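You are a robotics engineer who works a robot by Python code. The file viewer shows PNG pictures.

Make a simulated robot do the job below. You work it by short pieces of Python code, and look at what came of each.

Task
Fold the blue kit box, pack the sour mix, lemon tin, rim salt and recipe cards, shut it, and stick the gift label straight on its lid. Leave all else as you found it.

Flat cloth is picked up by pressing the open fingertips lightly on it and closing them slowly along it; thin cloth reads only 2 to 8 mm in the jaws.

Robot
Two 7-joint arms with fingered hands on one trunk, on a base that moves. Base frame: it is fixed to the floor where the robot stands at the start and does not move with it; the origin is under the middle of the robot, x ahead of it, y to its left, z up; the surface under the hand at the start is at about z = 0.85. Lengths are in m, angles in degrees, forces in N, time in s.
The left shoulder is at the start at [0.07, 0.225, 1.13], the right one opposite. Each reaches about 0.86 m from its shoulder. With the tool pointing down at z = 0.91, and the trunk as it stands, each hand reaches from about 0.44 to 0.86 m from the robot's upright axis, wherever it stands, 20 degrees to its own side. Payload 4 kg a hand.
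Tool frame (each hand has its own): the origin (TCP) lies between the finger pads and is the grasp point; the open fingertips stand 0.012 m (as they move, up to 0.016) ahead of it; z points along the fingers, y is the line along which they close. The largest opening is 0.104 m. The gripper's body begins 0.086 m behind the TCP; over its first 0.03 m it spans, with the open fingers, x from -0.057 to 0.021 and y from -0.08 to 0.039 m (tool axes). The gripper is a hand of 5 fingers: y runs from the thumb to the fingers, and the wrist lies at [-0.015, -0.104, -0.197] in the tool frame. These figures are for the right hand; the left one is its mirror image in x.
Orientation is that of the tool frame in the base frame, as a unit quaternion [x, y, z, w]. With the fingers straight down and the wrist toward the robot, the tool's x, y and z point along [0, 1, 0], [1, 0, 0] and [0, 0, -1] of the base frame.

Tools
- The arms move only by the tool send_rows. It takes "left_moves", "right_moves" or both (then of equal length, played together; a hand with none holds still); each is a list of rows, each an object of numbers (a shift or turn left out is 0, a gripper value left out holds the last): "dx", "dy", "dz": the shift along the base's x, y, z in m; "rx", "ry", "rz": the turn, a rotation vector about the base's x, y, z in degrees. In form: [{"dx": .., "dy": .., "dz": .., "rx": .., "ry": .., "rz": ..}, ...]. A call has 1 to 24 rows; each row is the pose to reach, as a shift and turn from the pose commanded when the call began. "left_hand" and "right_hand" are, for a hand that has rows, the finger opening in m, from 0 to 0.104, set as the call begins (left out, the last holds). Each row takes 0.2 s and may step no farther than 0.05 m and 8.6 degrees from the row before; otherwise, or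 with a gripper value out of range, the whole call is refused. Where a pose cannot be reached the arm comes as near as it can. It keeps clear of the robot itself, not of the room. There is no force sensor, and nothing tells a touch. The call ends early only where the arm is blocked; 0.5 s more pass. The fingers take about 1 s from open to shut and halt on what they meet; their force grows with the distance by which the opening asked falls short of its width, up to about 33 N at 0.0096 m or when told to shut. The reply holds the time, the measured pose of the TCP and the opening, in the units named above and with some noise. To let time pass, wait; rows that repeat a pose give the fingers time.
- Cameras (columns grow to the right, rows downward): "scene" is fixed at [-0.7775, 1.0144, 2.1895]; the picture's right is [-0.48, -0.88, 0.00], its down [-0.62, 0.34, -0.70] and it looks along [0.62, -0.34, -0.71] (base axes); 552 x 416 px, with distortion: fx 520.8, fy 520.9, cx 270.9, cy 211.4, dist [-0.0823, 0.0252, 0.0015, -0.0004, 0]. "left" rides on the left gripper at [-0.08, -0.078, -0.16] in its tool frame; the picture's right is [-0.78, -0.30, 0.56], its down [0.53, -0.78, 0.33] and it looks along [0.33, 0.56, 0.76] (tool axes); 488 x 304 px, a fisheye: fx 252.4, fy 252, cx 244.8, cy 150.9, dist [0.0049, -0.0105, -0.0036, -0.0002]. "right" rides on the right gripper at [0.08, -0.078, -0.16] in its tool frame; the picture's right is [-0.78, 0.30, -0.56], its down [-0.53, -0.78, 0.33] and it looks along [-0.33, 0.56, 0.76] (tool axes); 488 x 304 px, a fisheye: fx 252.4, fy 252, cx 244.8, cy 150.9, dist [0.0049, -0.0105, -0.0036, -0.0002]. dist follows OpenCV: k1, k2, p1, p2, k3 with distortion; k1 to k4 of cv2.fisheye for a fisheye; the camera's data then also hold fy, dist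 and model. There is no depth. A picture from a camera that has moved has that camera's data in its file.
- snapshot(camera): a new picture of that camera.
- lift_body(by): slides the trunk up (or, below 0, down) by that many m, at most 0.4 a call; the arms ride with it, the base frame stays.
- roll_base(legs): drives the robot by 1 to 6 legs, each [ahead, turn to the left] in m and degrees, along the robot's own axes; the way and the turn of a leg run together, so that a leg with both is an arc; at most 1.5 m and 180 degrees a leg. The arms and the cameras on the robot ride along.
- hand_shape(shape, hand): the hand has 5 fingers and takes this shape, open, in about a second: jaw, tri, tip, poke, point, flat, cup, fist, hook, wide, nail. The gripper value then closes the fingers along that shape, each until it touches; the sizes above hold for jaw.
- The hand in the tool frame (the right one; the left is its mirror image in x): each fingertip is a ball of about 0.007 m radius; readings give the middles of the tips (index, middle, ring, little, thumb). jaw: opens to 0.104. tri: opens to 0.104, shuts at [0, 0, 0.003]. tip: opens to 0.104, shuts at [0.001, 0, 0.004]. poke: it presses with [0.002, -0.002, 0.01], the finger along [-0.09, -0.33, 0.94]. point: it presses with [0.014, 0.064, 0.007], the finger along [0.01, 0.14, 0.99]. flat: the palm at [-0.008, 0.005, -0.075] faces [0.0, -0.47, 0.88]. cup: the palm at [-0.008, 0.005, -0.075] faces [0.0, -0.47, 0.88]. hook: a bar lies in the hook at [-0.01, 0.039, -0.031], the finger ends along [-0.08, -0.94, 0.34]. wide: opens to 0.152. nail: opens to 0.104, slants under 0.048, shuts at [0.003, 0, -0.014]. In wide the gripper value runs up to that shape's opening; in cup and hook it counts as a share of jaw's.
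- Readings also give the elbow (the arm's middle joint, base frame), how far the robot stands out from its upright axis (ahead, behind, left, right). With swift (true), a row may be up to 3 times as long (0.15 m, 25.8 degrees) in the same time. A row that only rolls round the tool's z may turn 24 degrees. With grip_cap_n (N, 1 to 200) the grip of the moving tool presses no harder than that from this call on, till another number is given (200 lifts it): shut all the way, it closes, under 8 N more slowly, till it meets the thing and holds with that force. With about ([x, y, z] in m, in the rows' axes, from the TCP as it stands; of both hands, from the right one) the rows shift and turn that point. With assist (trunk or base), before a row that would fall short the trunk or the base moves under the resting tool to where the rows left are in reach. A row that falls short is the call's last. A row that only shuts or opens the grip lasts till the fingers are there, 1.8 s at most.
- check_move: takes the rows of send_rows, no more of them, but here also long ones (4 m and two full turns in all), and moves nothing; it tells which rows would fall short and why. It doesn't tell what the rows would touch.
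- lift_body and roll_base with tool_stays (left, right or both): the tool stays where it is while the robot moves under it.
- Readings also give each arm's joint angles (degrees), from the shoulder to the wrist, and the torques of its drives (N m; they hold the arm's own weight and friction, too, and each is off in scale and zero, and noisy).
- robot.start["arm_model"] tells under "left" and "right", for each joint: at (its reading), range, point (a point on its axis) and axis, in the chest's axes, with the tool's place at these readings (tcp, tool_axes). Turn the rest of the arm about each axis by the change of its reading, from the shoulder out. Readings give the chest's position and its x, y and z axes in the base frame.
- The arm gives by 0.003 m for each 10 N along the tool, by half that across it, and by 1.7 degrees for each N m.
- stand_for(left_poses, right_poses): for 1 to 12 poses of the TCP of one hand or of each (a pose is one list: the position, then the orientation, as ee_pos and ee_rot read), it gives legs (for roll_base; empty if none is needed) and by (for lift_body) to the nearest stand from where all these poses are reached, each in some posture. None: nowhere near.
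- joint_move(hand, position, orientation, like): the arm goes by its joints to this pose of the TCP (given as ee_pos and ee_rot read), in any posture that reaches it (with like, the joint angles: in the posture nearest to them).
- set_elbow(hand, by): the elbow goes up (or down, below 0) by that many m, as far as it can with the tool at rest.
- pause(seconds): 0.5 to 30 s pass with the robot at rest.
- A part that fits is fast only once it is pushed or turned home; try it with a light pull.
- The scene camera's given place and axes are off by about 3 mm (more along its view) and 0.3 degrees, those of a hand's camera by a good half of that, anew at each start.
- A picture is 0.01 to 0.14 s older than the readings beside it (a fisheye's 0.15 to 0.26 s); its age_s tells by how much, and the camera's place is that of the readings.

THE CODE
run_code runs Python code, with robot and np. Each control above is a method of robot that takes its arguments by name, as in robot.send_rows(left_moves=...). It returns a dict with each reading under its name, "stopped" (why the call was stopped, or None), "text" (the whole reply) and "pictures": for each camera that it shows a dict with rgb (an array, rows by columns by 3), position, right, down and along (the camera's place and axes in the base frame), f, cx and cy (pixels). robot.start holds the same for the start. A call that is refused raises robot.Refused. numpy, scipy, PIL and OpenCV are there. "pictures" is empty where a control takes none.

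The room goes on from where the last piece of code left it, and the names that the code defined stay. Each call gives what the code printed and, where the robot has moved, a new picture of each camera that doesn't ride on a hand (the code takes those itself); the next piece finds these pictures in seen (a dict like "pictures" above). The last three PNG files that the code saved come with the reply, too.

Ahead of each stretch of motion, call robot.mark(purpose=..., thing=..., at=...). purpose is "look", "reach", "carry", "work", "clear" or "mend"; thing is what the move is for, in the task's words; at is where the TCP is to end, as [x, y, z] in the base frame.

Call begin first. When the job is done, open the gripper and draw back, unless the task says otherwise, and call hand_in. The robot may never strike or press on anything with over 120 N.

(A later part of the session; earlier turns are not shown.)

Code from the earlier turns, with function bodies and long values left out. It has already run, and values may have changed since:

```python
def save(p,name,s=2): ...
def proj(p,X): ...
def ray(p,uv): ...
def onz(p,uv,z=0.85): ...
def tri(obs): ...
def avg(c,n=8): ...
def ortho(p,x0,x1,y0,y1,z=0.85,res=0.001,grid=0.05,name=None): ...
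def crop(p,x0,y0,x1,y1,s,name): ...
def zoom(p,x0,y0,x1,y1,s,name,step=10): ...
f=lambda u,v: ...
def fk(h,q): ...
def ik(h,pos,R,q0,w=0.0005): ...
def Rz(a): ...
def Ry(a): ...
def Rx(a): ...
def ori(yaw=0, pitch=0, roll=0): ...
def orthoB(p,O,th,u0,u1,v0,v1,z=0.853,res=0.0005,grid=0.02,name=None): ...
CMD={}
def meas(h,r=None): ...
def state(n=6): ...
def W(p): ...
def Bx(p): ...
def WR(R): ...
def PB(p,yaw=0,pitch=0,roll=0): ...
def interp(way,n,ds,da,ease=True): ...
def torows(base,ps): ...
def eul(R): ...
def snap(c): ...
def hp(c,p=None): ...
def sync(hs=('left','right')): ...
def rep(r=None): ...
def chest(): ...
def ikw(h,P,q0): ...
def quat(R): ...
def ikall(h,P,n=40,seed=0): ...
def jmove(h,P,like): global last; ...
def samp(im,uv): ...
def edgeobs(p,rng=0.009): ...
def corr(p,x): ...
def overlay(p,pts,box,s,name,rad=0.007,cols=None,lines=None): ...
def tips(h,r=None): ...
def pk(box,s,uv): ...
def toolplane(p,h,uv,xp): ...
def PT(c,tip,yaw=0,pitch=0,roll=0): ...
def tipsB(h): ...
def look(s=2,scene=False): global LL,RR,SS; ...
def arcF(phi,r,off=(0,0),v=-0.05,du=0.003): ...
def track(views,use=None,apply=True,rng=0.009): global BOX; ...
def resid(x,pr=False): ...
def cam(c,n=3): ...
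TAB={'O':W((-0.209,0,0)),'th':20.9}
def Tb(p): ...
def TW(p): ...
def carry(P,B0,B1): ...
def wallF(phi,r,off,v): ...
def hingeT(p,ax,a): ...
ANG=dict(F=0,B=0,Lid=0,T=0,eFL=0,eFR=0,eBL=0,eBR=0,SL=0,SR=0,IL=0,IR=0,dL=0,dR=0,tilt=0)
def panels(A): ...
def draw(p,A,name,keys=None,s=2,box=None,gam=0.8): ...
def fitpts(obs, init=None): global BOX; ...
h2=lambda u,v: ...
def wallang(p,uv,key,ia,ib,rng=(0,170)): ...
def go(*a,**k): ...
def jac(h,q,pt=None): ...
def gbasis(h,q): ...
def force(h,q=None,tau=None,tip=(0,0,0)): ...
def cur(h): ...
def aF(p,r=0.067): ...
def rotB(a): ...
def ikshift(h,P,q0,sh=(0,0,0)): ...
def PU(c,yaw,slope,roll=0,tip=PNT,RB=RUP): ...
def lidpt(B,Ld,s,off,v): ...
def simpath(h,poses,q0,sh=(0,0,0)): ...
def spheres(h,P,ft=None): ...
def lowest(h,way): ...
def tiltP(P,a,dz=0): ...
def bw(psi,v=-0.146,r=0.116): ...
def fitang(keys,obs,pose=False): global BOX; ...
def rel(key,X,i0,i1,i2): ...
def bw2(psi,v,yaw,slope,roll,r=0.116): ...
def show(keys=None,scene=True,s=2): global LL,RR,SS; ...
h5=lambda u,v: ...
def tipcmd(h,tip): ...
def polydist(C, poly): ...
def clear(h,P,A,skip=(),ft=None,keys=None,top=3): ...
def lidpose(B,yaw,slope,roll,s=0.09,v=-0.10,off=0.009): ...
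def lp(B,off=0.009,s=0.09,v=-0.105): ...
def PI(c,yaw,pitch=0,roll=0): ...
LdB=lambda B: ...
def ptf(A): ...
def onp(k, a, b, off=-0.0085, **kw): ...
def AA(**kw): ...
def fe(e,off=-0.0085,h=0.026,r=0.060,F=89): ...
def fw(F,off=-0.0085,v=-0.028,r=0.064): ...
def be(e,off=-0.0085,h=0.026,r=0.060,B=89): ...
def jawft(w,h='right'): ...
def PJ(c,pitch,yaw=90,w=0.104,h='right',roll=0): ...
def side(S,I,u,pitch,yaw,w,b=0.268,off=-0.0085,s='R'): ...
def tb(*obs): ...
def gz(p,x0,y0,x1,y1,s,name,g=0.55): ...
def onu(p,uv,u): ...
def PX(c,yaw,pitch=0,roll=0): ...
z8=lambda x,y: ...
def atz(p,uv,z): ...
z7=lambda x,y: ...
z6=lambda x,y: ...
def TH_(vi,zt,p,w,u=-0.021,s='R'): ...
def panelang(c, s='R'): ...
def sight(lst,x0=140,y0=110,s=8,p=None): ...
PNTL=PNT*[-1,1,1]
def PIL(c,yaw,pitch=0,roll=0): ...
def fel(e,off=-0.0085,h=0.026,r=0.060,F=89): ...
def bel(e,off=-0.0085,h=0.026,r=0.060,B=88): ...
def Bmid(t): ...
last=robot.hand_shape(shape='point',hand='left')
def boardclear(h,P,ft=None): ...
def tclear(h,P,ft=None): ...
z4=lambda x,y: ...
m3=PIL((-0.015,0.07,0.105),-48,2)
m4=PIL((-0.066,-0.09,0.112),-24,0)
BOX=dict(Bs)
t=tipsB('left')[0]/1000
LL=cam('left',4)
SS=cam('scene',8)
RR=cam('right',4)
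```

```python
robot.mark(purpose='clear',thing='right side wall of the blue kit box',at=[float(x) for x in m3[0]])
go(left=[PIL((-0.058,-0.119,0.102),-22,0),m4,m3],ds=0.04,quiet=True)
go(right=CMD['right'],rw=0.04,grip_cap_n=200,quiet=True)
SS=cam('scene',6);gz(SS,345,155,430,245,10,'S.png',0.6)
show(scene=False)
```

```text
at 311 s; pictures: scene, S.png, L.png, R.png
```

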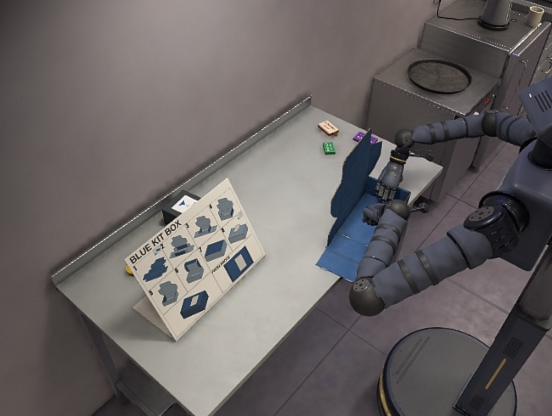

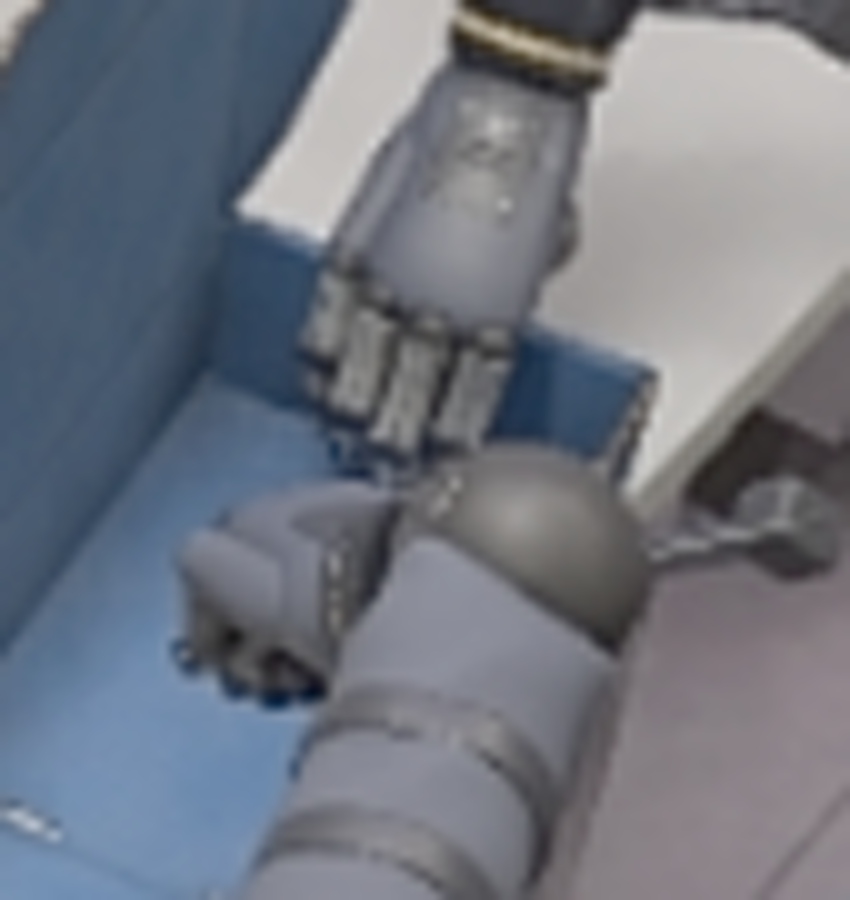

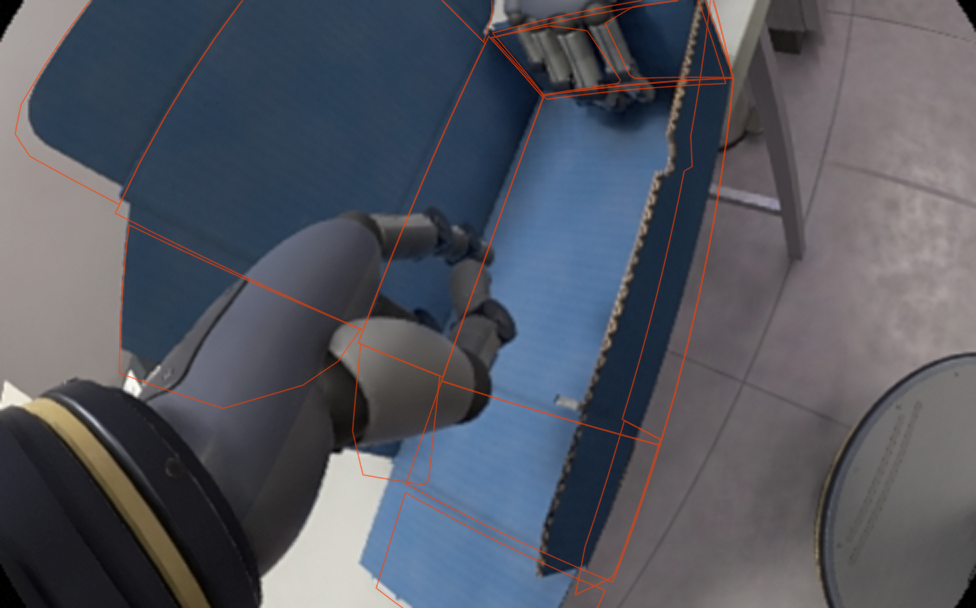

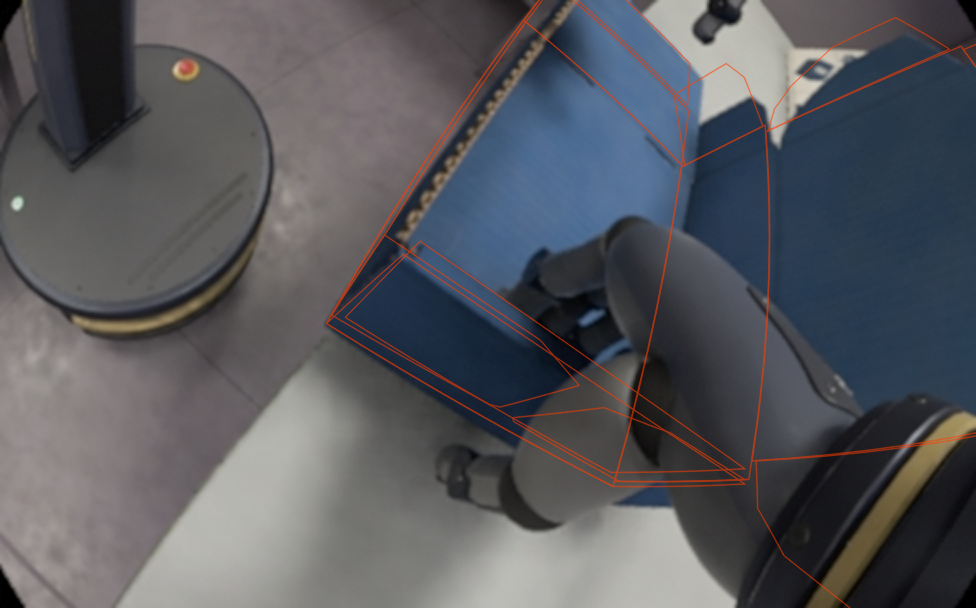

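```python
fitpts([(LL,h2(555,399),(-0.025,0.119)),(LL,h2(360,563),(0.076,0.283)),(RR,h2(646,138),(0.025,0.119)),(RR,h2(674,165),(0.058,0.119)),(RR,h2(594,86),(-0.025,0.119)),(RR,h2(327,320),(-0.0812,-0.1268))])
print('rel',BOX['th']-TAB['th'],'edge at flap end',(-Tb(BOX['O'])[0]+0.286*np.sin(np.radians(BOX['th']-TAB['th'])))/np.cos(np.radians(BOX['th']-TAB['th'])))
fitang(['F'],[(LL,h2(539,573),'eFL',3),(LL,h2(620,295),'F',(2,3))]);ANG.update(eBL=0)
fitang(['B','Lid'],[(LL,h2(125,195),'Lid',2),(RR,h2(780,145),'B',2),(LL,h2(487,33),'B',3)])
show()
```

```text
fit [0.0586 0.0008 0.    ] 29.438255599325224 [-0.1  1.2  1.2 -0.1 -3.  -0.3 -0.6 -2.   1.1  1.4  1.3 -0.3]
rel 8.538255599325225 edge at flap end -0.016354002440870628
{'F': 88.0} [] res [-2.4  2.3 -0.8]
{'B': 85.5, 'Lid': 10.4} [] res [-0.3  1.7 -1.4  1.  -0.1 -1.4]
at 311 s; pictures: L.png, R.png, S.png
```

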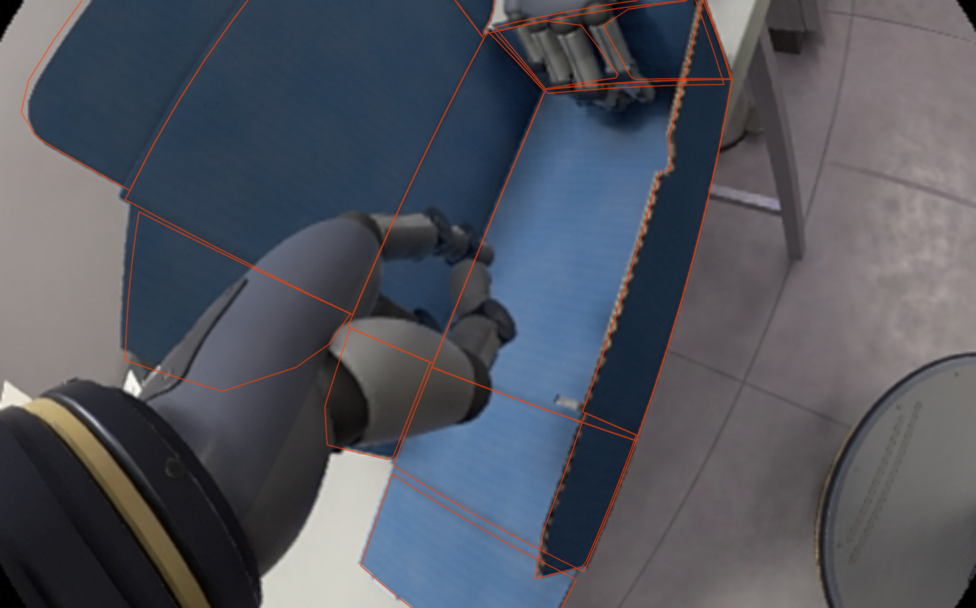

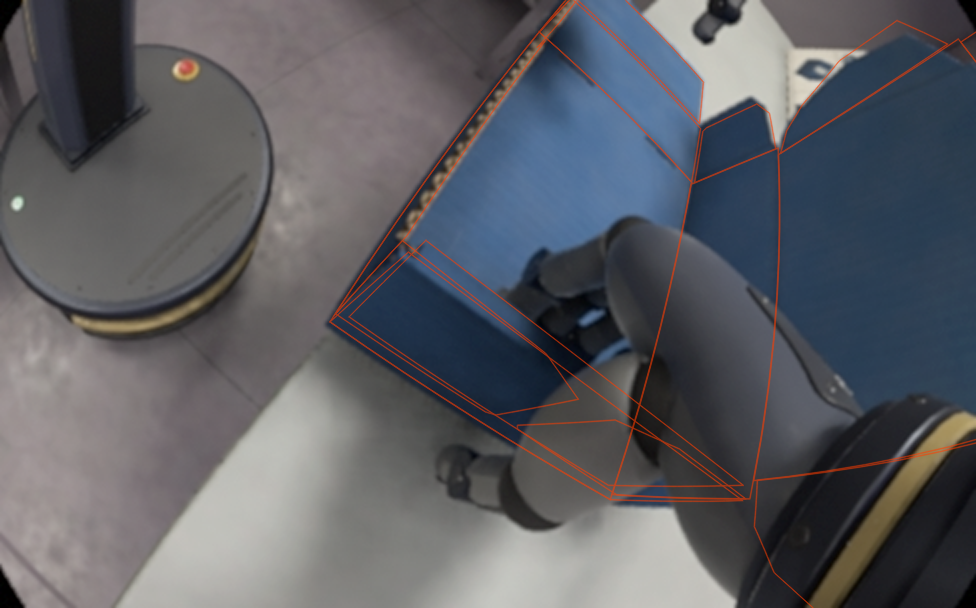

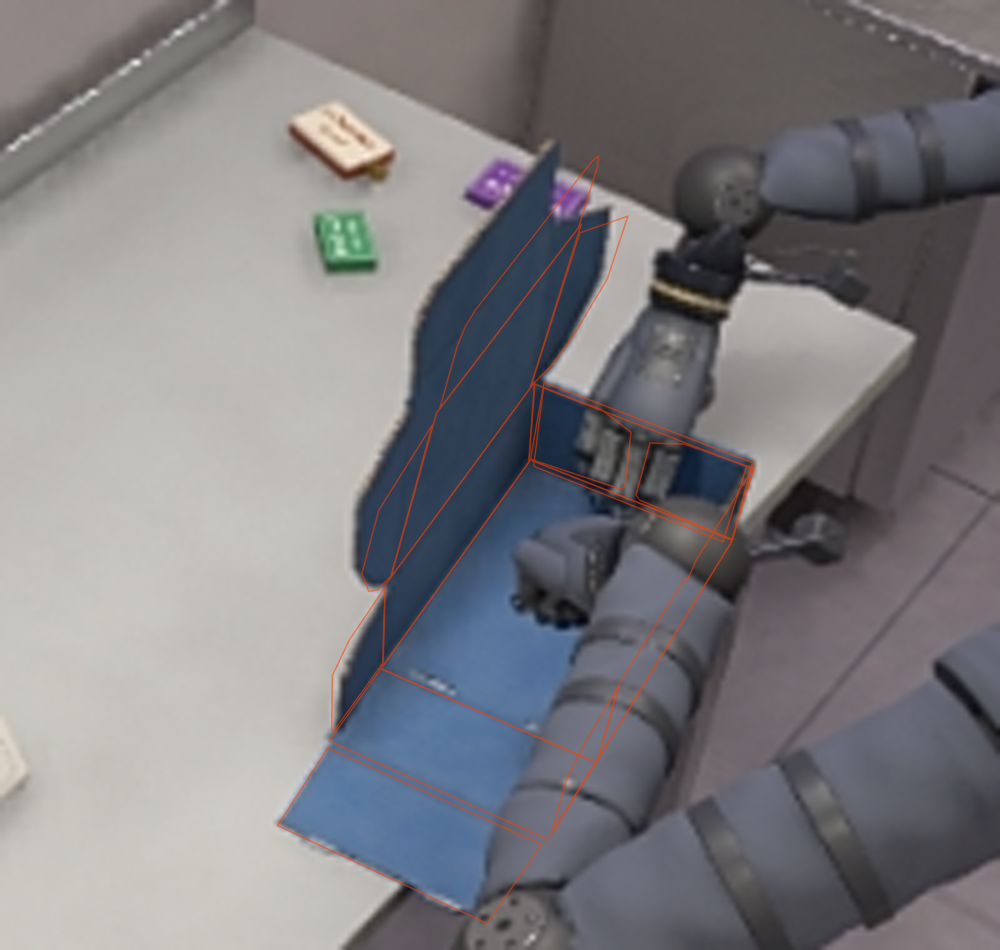

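```python
ANG.update(B=88,Lid=0,F=88)
sync(['right'])
m2=PIL((0.045,0.215,0.10),-62,10);m1=PIL((0.10,0.224,0.04),-74,16);g4=PIL((0.104,0.18,0.028),-78,17);g5=PIL((0.091,0.18,0.028),-80,18)
rA=PB((-0.018,-0.123,0.07),90,-3,0);rB=PB((-0.012,-0.118,0.102),88,0,-2);rC=PB((0.0,-0.055,0.10),84,1,-5);rD=PB((0.004,-0.04,0.034),82,1,-6)
for P in interp([CMD['left'],m2,m1,g4],8,0.045,8,False): print(clear('left',P,ANG,top=1),boardclear('left',P))
for P in interp([CMD['right'],rA,rB,rC,rD],10,0.045,8,False): print(clear('right',P,ANG,ft=jawft(0.05),top=2))
robot.mark(purpose='reach',thing='back left ear of the blue kit box',at=[float(x) for x in g4[0]])
go(left=[m2,m1,g4],right=[rA,rB,rC,rD],rw=0.05,ds=0.035,quiet=True)
B0=dict(BOX);pw=W((0.0,-0.10,0))
way=[carry(g5,B0,rotB(a)) for a in (0,4)]
robot.mark(purpose='work',thing='blue kit box (left flap over the table edge)',at=[float(x) for x in way[-1][0]])
go(left=way,ds=0.015,quiet=True)
BOX=rotB(3.5)
show(scene=False)
```

```text
[(60, 'thumb', 'F')] ('lPIP', 298)
[(48, 'lPIP', 'dL')] ('lPIP', 265)
[(52, 'iPIP', 'dL')] ('lPIP', 233)
[(49, 'iPIP', 'dL')] ('lPIP', 204)
[(30, 'index', 'eBL')] ('lPIP', 172)
[(13, 'index', 'eBL')] ('lPIP', 139)
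[(16, 'index', 'eBL')] ('lPIP', 114)
[(12, 'index', 'eBL')] ('little', 123)
[(17, 'index', 'IR'), (17, 'middle', 'IR')]
[(18, 'index', 'IR'), (18, 'middle', 'IR')]
[(19, 'thumb', 'SR'), (21, 'middle', 'IR')]
[(19, 'thumb', 'SR'), (24, 'thumb', 'IR')]
[(10, 'thumb', 'SR'), (11, 'thumb', 'IR')]
[(15, 'thumb', 'IR'), (19, 'thumb', 'SR')]
[(26, 'thumb', 'IR'), (31, 'lPIP', 'Lid')]
[(28, 'thumb', 'IR'), (29, 'lPIP', 'Lid')]
[(27, 'little', 'B'), (27, 'little', 'Lid')]
[(19, 'tMCP', 'IR'), (20, 'index', 'base')]
at 315 s; pictures: scene, L.png, R.png
```

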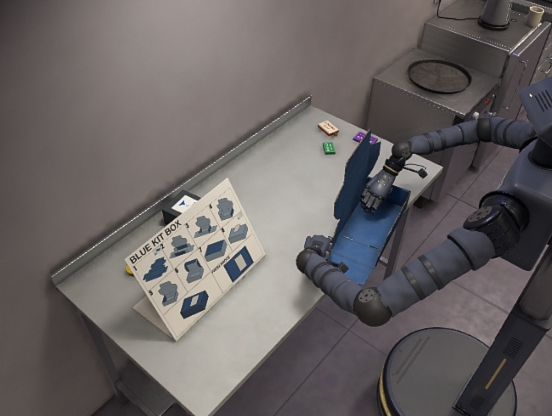

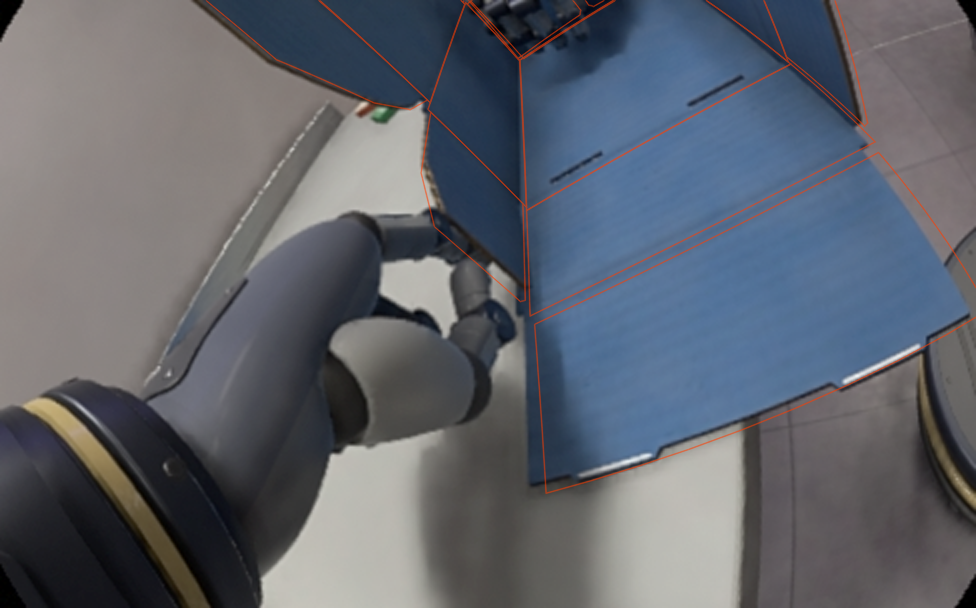

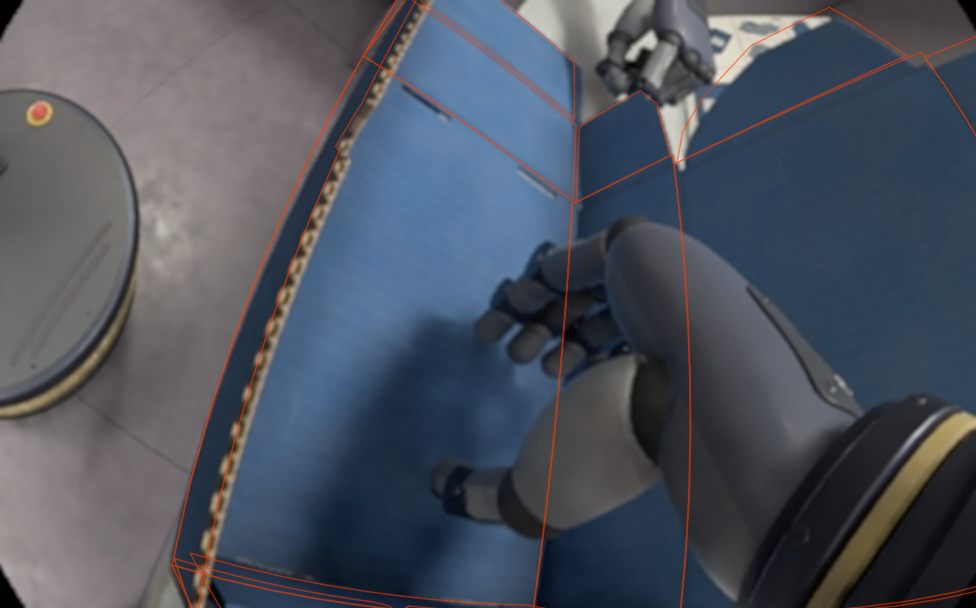

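```python
fitpts([(LL,h2(551,182),(0.058,0.119)),(LL,h2(602,153),(0.025,0.119)),(LL,h2(688,105),(-0.025,0.119)),(LL,h2(743,77),(-0.058,0.119)),(LL,h2(866,143),(-0.0812,0.203)),(LL,h2(518,314),(0.0812,0.203)),(RR,h2(403,85),(-0.058,0.119)),(RR,h2(448,119),(-0.025,0.119)),(RR,h2(517,169),(0.025,0.119)),(RR,h2(555,197),(0.058,0.119)),(RR,h2(215,562),(-0.058,-0.117))][:10])
print('rel',BOX['th']-TAB['th'],'edge at flap end',(-Tb(BOX['O'])[0]+0.286*np.sin(np.radians(BOX['th']-TAB['th'])))/np.cos(np.radians(BOX['th']-TAB['th'])))
rE=PB((0.006,-0.038,0.002),82,1,-6)
robot.mark(purpose='work',thing='base of the blue kit box (hold it down)',at=[float(x) for x in rE[0]])
go(right=rE,rw=0.064,ds=0.015,quiet=True);print(force('right'),tipsB('right'))
es=(15,30,48,66,85,102,118,135)
Cr,rr=spheres('right',hp('right'))
for e in es[-3:]:
    C,r=spheres('left',bel(e));D=np.linalg.norm(C[:,None]-Cr[None],axis=2)-r[:,None]-rr[None];print(e,clear('left',bel(e),AA(eBL=e),('index',),top=2),round(D.min()*1000))
if force('right')[2]<-15:
    robot.mark(purpose='work',thing='back left ear of the blue kit box',at=[float(x) for x in bel(135)[0]])
    go(left=[bel(e) for e in es],ds=0.028,quiet=True);ANG['eBL']=135
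    print(force('right'),tipsB('left')[0])
show(scene=False)
```

```text
fit [ 0.055  -0.0013  0.    ] 31.9507002824866 [-0.6  0.  -0.7 -0.2  1.3  1.7  1.8  1.   1.6  0.2  1.  -0.3  0.6 -2.   0.1  0.6 -2.6 -0.4 -2.5 -0.6]
rel 11.050700282486602 edge at flap end -0.00018217281683403046
[  4.1   0.2 -22.8] [[  8.1   1.2  11.8]
 [ 25.9   0.2  14.4]
 [ 40.6  -1.9  19.6]
 [ 53.9  -1.8  32.7]
 [  0.8 -77.9  12.7]]
102 [(20, 'iPIP', 'eBL'), (30, 'tMCP', 'IL')] 87
118 [(18, 'iPIP', 'eBL'), (31, 'tMCP', 'IL')] 72
135 [(15, 'iPIP', 'eBL'), (21, 'lMCP', 'dL')] 60
[  2.8   0.1 -22.7] [31.8 85.3 29.1]
at 319 s; pictures: scene, L.png, R.png
```

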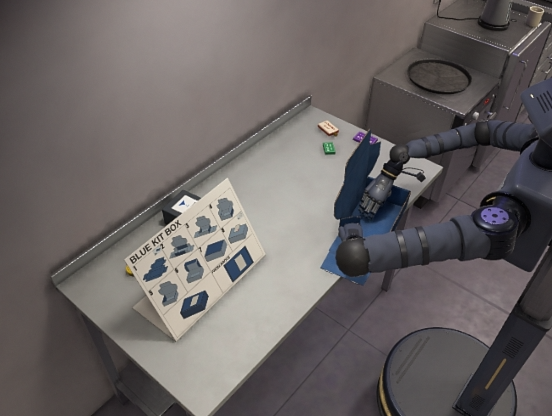

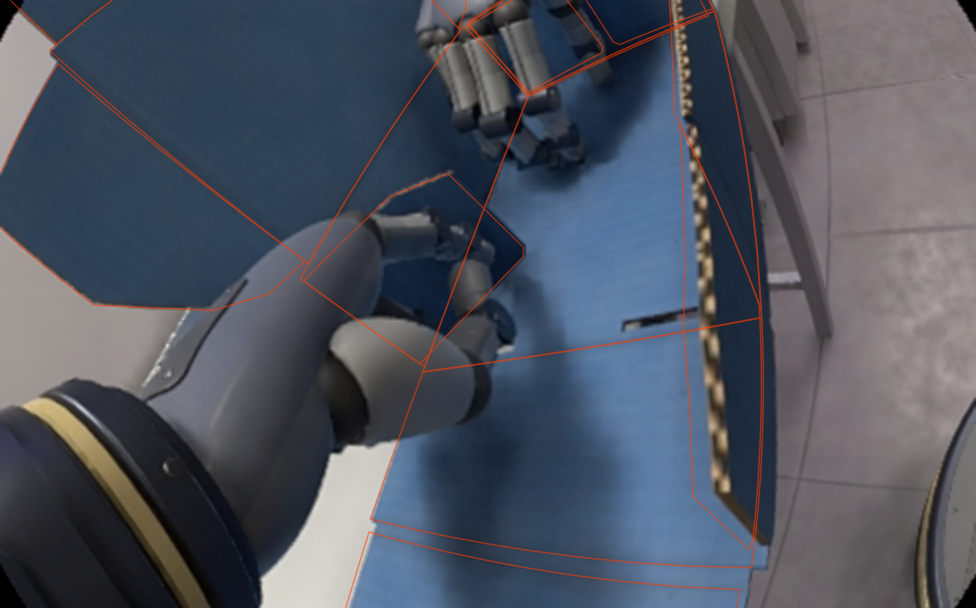

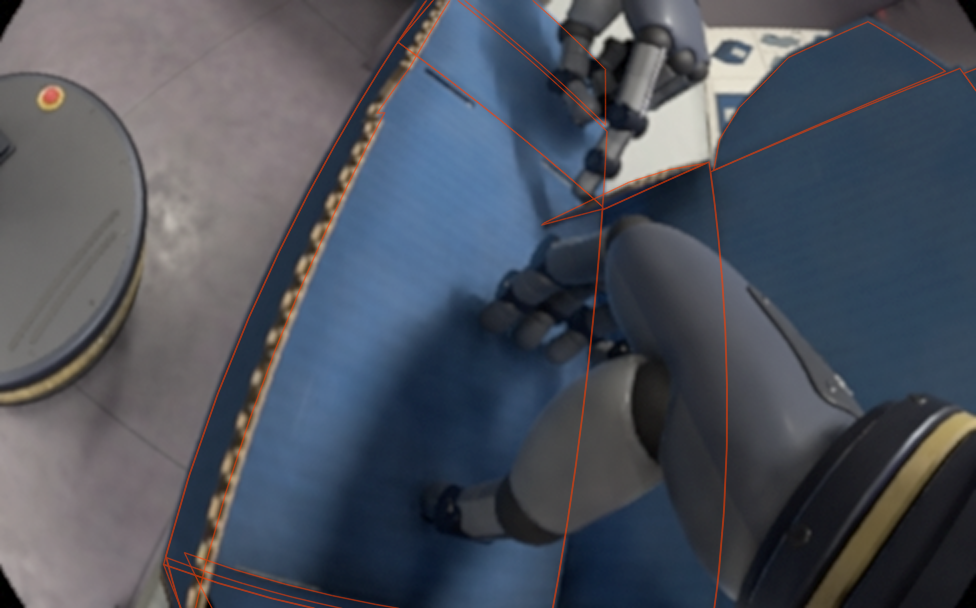

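```python
def fel(e,off=-0.0085,h=0.026,r=0.060,F=88):
    return PIL(onp('eFL',-0.0812-h,0.1223+r,off,eFL=e,F=F),-np.interp(e,[0,60,90,132],[48,60,66,68]),np.interp(e,[0,60,132],[26,20,16]))
n1=[bel(110),bel(84,-0.011),PIL((0.0,0.20,0.034),-62,22),PIL((-0.07,0.226,0.032),-58,26),PIL((-0.104,0.218,0.03),-52,27),fel(0,-0.019)]
for P in interp([CMD['left']]+n1,14,0.045,8,False)[2:]: print(clear('left',P,AA(eBL=91),top=1),tclear('left',P))
es=(5,25,45,65,85,102,118,135)
for e in es: print(e,clear('left',fel(e),AA(eBL=91,eFL=e),('index',),top=2))
r=robot.check_move(left_moves=torows(CMD['left'],interp([CMD['left']]+n1+[fel(e) for e in es],24,0.045,8,False)));print(r['text'][:200])
```

```text
[(13, 'index', 'eBL')] ('index', 21)
[(20, 'index', 'SL')] ('index', 22)
[(21, 'index', 'SL')] ('index', 24)
[(23, 'index', 'SL')] ('index', 25)
[(22, 'index', 'IL')] ('index', 25)
[(22, 'index', 'IL')] ('index', 29)
[(21, 'index', 'IL')] ('index', 41)
[(20, 'index', 'eFL')] ('index', 57)
[(14, 'index', 'eFL')] ('index', 70)
[(19, 'index', 'eFL')] ('index', 84)
[(12, 'index', 'eFL')] ('index', 81)
[(10, 'index', 'eFL')] ('index', 76)
5 [(9, 'iPIP', 'eFL'), (32, 'thumb', 'eFL')]
25 [(13, 'iPIP', 'eFL'), (31, 'thumb', 'IL')]
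45 [(17, 'iPIP', 'eFL'), (30, 'thumb', 'SL')]
65 [(19, 'iPIP', 'eFL'), (28, 'tMCP', 'IL')]
85 [(20, 'iPIP', 'eFL'), (31, 'tMCP', 'IL')]
102 [(19, 'iPIP', 'eFL'), (23, 'iPIP', 'eBL')]
118 [(17, 'iPIP', 'eFL'), (19, 'iPIP', 'eBL')]
135 [(12, 'thumb', 'eFL'), (14, 'iPIP', 'eFL')]
every row is in reach
left fingertips at the last pose, as now bent (base frame): [[0.098, 0.128, 0.879], [0.045, 0.196, 0.914], [0.05, 0.211, 0.919], [0.056, 0.221, 0.923], [0.065, 0.147, 0.896]]
at 319 s; pictures: scene
```

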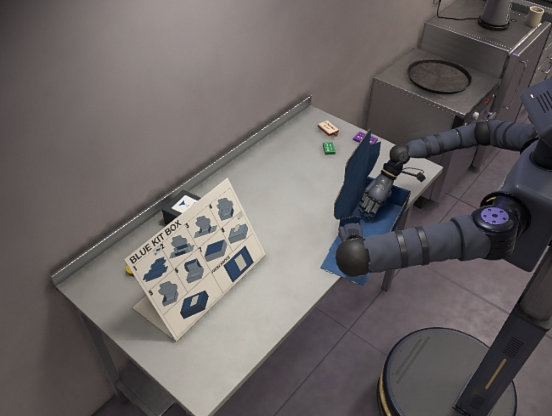

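```python
robot.mark(purpose='reach',thing='front left ear of the blue kit box',at=[float(x) for x in n1[-1][0]])
go(left=n1,ds=0.035,quiet=True)
robot.mark(purpose='work',thing='front left ear of the blue kit box',at=[float(x) for x in fel(135)[0]])
go(left=[fel(e) for e in es],ds=0.028)
ANG.update(eBL=91,eFL=135);print(force('right'))
show(scene=False)
```

```text
left box [-43.9 148.3  11.5] ypr [-67.4  16.3   0.3] err [-0.3  0.3  0.9] 0.7deg w 0.096 point q [  65   55 -115  113  165   13 -102] elb [-135.  543.  348.]
right box [  8.1 -35.7  15.6] ypr [81.8  0.6 -6.4] err [ 2.1  2.3 13.6] 0.6deg w 0.0641 jaw q [ 53  35 -77  88  86 -49 -54] elb [-251. -331.  272.]
[  3.    0.5 -22.5]
at 324 s; pictures: scene, L.png, R.png
```

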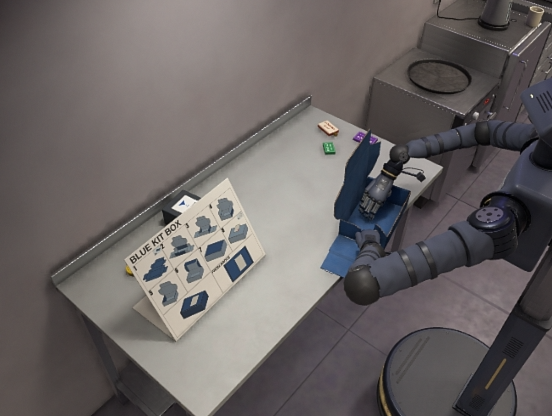

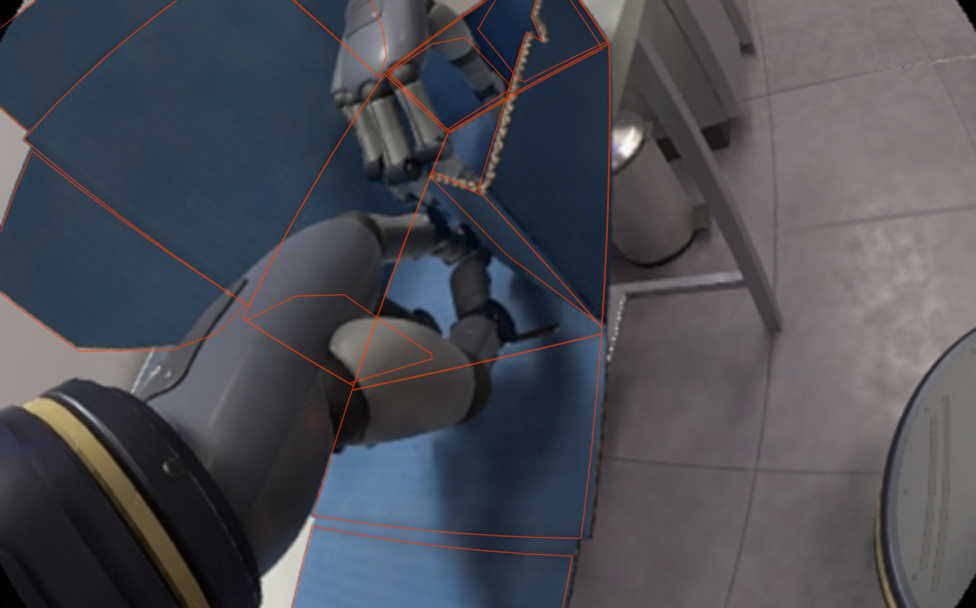

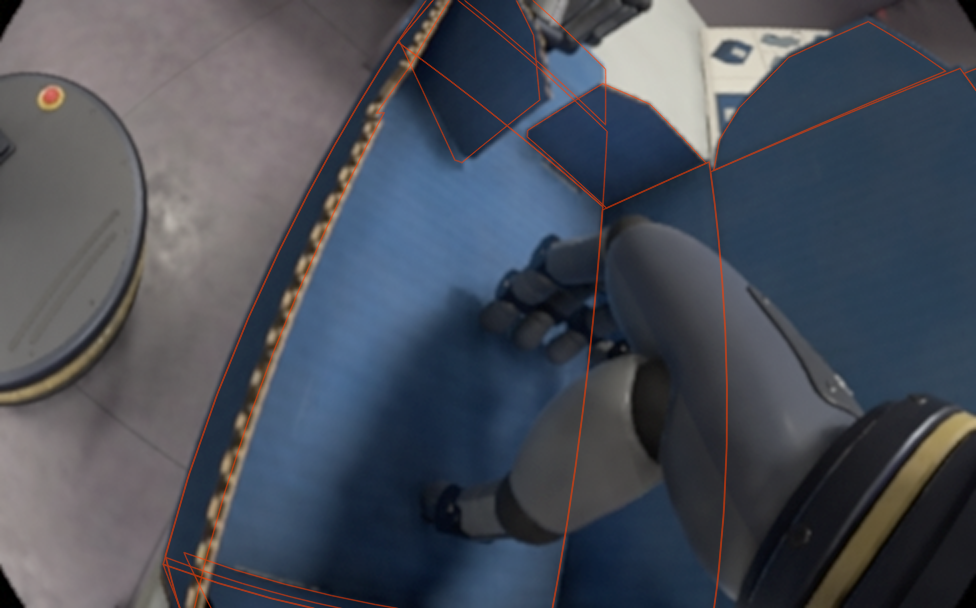

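```python
KL=[(0,0,-0.052,66,78,0.104,0.264,-0.021),(15,5,-0.052,66,78,0.104,0.264,-0.014),(30,10,-0.048,64,80,0.104,0.264,-0.0095),(50,14,-0.037,62,84,0.104,0.266,-0.0085),(70,15,-0.02,60,88,0.104,0.268,-0.0085),(90,15,-0.012,60,90,0.104,0.268,-0.0085)]
oo=[fel(110),fel(84,-0.011),PIL((-0.035,0.22,0.05),-68,35),PJ((-0.052,0.315,0.04),62,-76,h='left')]
o5=PJ((-0.052,0.308,-0.018),65,-78,h='left')
rs=[side(*k,s='L') for k in KL]
for P in [o5]+rs[:3]: print(tclear('left',P,jawft(0.104,'left')))
for way in (oo,oo+[o5]+rs):
    r=robot.check_move(left_moves=torows(CMD['left'],interp([CMD['left']]+way,24,0.045,8,False)));print(r['text'][:330])
simpath('left',interp([CMD['left']]+oo+[o5]+rs,14,0.045,8,False),last['left_joint angles'])
```

```text
('little', 26)
('little', 18)
('lPIP', 36)
('flange', 59)
every row is in reach
left fingertips at the last pose, as now bent (base frame): [[-0.056, 0.296, 0.897], [-0.1, 0.37, 0.861], [-0.095, 0.386, 0.861], [-0.089, 0.397, 0.863], [-0.088, 0.32, 0.881]]
every row is in reach
left fingertips at the last pose, as now bent (base frame): [[0.079, 0.154, 1.001], [0.054, 0.238, 0.968], [0.063, 0.252, 0.969], [0.071, 0.261, 0.971], [0.054, 0.185, 0.986]]
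[-36. 193.   8.] [  55.   63. -104.  112.  157.    6. -100.] 0.0 0.0 elb [-181.  580.  344.]
[-39. 232.  10.] [  19.   68.  -66.  108.  161.  -10. -115.] 0.0 0.0 elb [-257.  608.  313.]
[-41. 269.  13.] [  -5.   65.  -37.  101.  161.  -28. -122.] 0.0 0.0 elb [-308.  612.  292.]
[-49. 292.   7.] [ -13.   58.  -26.   92.  161.  -45. -126.] 0.0 0.0 elb [-337.  598.  261.]
[-58. 312.  -0.] [ -13.   53.  -22.   81.  161.  -61. -130.] 0.0 0.0 elb [-344.  583.  239.]
[-66. 333.  -7.] [ -10.   47.  -20.   68.  161.  -77. -132.] 0.0 0.0 elb [-342.  560.  213.]
[-70. 339. -36.] [  -2.   40.  -23.   50.  159.  -91. -135.] 0.0 0.0 elb [-317.  524.  185.]
[-69. 321. -71.] [   8.   32.  -27.   31.  155. -101. -140.] 0.0 0.0 elb [-277.  477.  164.]
[-69. 288. -57.] [   3.   33.  -26.   44.  156.  -92. -138.] 0.0 0.0 elb [-300.  487.  163.]
[-67. 283. -10.] [  -4.   40.  -23.   63.  159.  -83. -133.] 0.0 0.0 elb [-326.  526.  184.]
[-60. 264.  32.] [  -6.   45.  -23.   76.  159.  -74. -127.] 0.0 0.0 elb [-329.  548.  203.]
[-48. 235.  67.] [  -2.   47.  -25.   84.  157.  -69. -121.] 0.0 0.0 elb [-311.  553.  211.]
[-32. 197.  89.] [   5.   46.  -29.   86.  153.  -64. -115.] 0.0 0.0 elb [-285.  543.  209.]
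[-23. 150.  95.] [  10.   42.  -34.   86.  149.  -61. -111.] 0.0 0.0 elb [-266.  521.  197.]
at 324 s; pictures: scene
```

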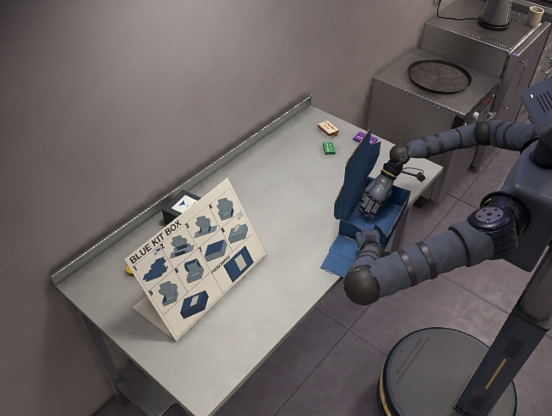

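```python
robot.mark(purpose='reach',thing='left side flap of the blue kit box',at=[float(x) for x in o5[0]])
go(left=oo,ds=0.04)
last=robot.hand_shape(shape='jaw',hand='left')
ANG.update(eFL=90)
show()
```

```text
left box [-70.8 341.8  -8.7] ypr [-75.6  62.1   0.3] err [-0.5 -0.9  1.5] 0.5deg w 0.0 point q [ -10   37   -5   62  147  -88 -126] elb [-354.  524.  182.]
right box [  7.9 -35.7  15.6] ypr [81.8  0.6 -6.4] err [ 1.9  2.3 13.6] 0.7deg w 0.064 jaw q [ 53  35 -77  88  86 -49 -54] elb [-251. -331.  272.]
at 328 s; pictures: scene, L.png, R.png, S.png
```

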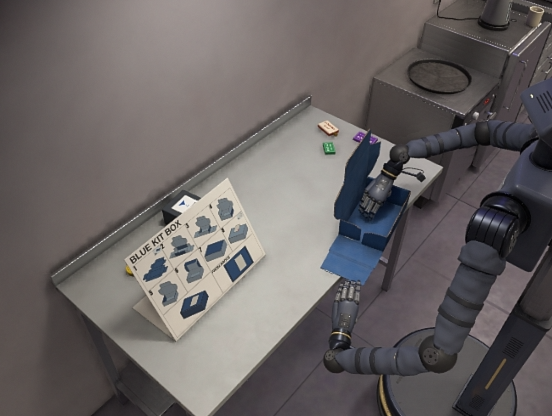

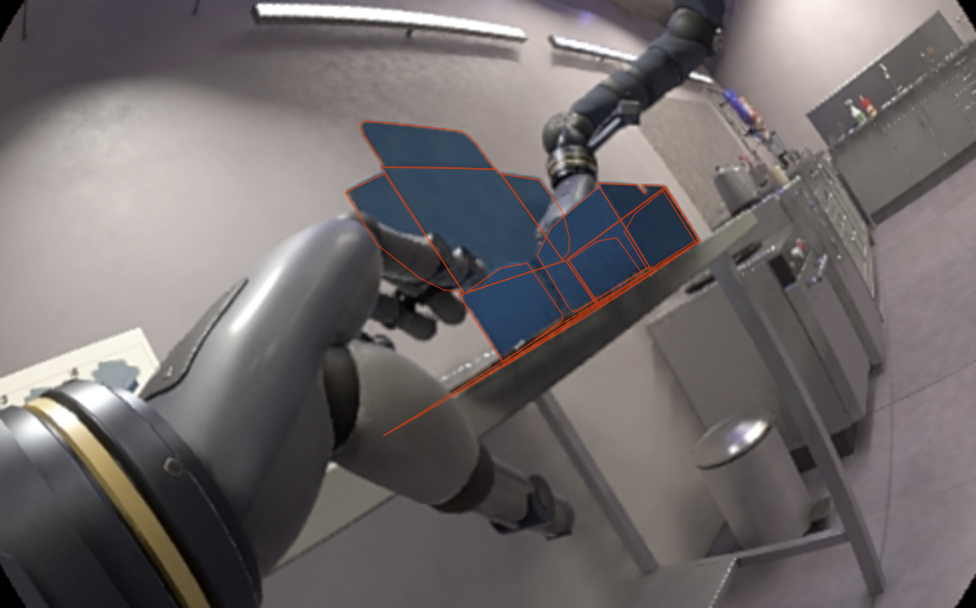

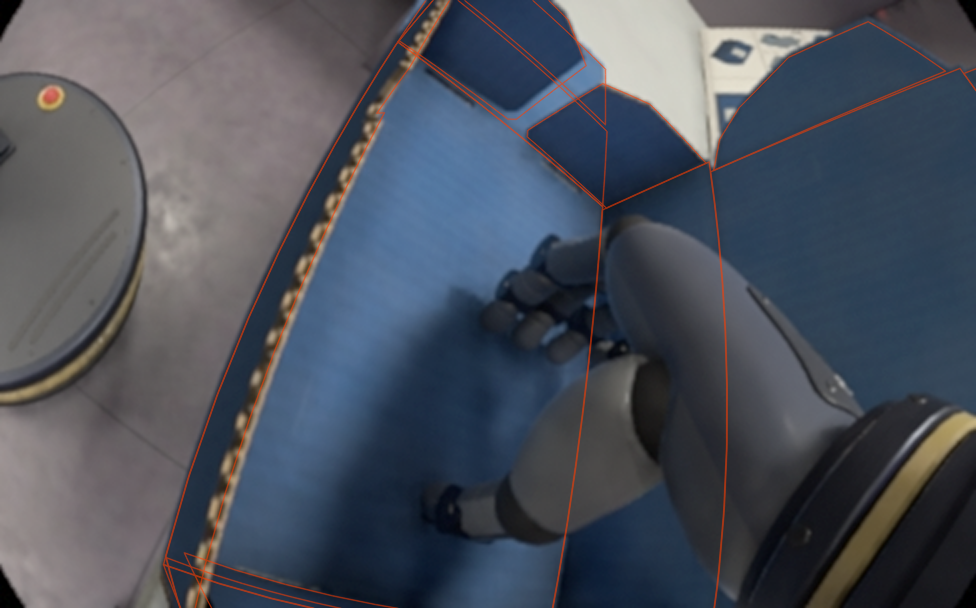

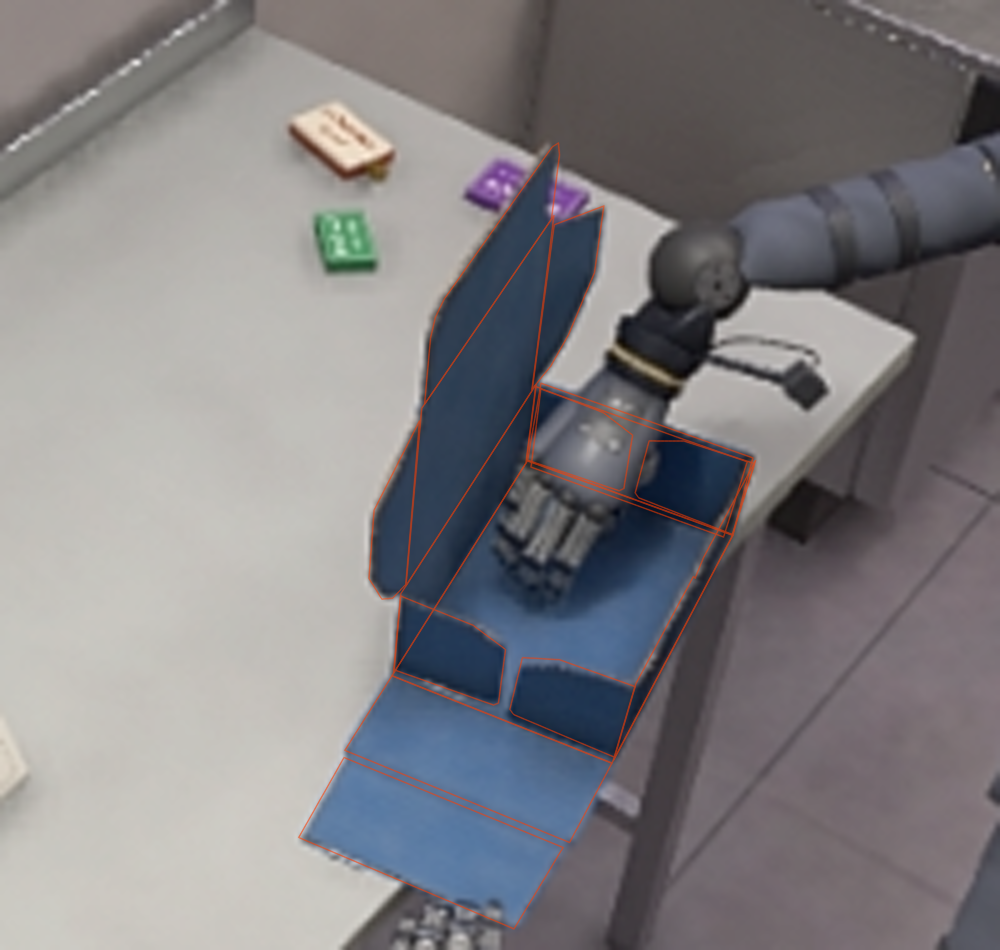

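```python
robot.mark(purpose='work',thing='left side wall of the blue kit box',at=[float(x) for x in rs[-1][0]])
go(left=[o5]+rs,ds=0.03,quiet=True)
print(force('left'),force('right'),tipsB('left')[[1,4]])
ANG.update(SL=90,IL=15)
show(scene=False)
```

```text
[-0.8 -3.5  2.7] [  2.7  -0.2 -22. ] [[-10.9 116.  145.7]
 [-22.4 177.3  43.8]]
at 331 s; pictures: scene, L.png, R.png
```

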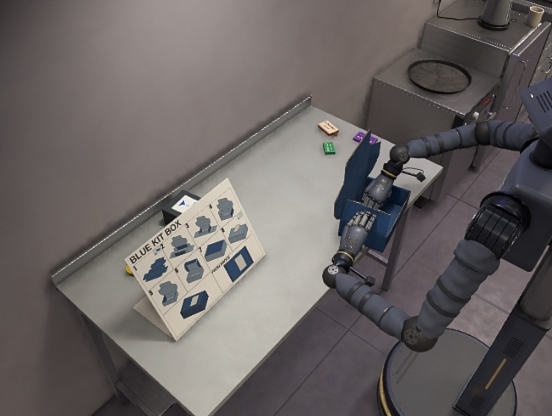

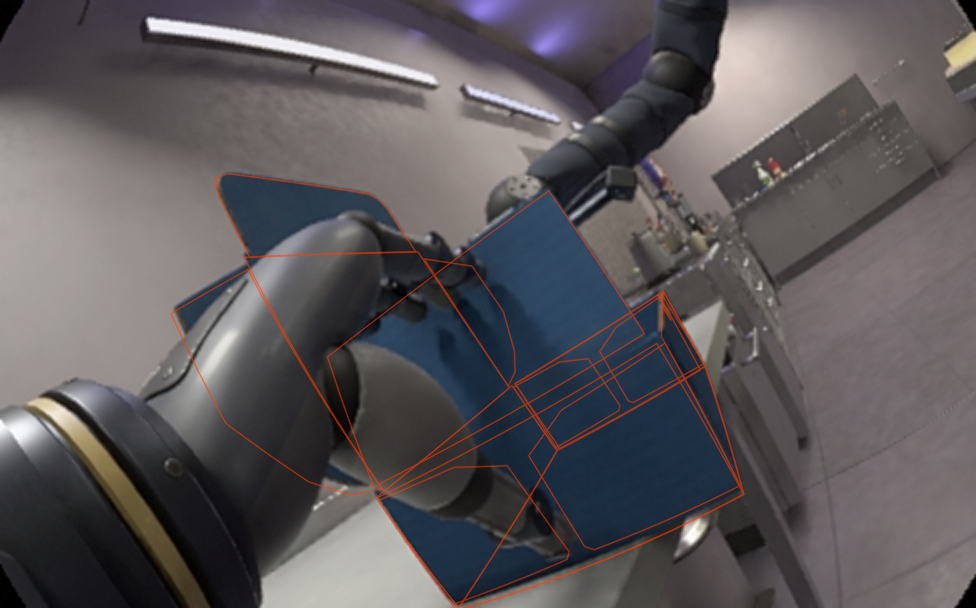

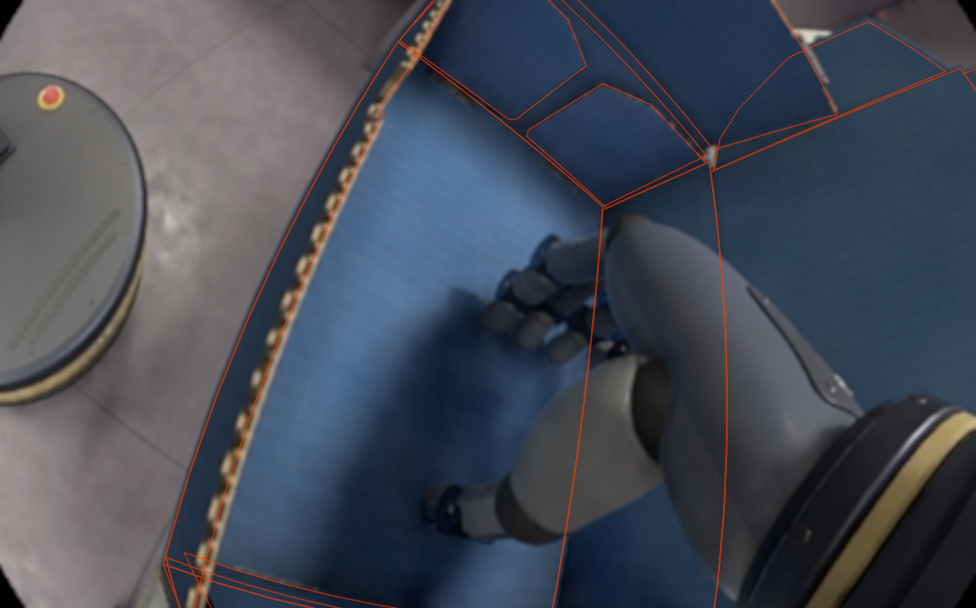

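```python
way=[side(90,30,-0.011,56,90,0.07,s='L'),side(90,50,-0.01,49,90,0.07,s='L'),side(90,70,-0.01,41,90,0.07,s='L'),side(90,84,-0.01,33,90,0.07,s='L')]
w2=[TH_(0.001,0.060,20,0.054,s='L'),TH_(0.004,0.059,7,0.054,s='L')]
for P in way: print((spheres('left',P,jawft(0.07,'left'))[0][[-4,-1]]*1000).round())
for P in w2: c=spheres('left',P,jawft(0.054,'left'))[0];print((c[[-4,-1]]*1000).round(),panelang(c[-4],'L'))
robot.mark(purpose='work',thing='left inner wall of the blue kit box',at=[float(x) for x in w2[-1][0]])
go(left=way,lw=0.07,ds=0.025,da=7,quiet=True)
go(left=w2,lw=0.054,ds=0.015,da=6,quiet=True)
print(last['left_width'],force('left'),force('right'),tipsB('left')[[1,4]],np.round(last['left_joint angles']))
ANG.update(IL=116)
show(scene=False);gz(LL,240,110,370,230,8,'S.png',0.5)
```

```text
[[-11. 102. 140.]
 [-22. 150.  70.]]
[[-10.  83. 129.]
 [-21. 140.  66.]]
[[-10.  69. 112.]
 [-21. 134.  57.]]
[[-10.  63.  98.]
 [-21. 136.  53.]]
[[-10.  67.  82.]
 [-21. 133.  60.]] (np.float64(99.5), np.float64(0.262))
[[-10.  61.  66.]
 [-21. 130.  59.]] (np.float64(113.5), np.float64(0.27))
0.0471 [-0.6 -4.3 -4.1] [  1.7   4.7 -24.1] [[ -8.9  61.7  67.9]
 [-20.7 125.4  60.6]] [ 32.  38. -50. 106.  72. -60. -35.]
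at 335 s; pictures: scene, L.png, R.png, S.png
```

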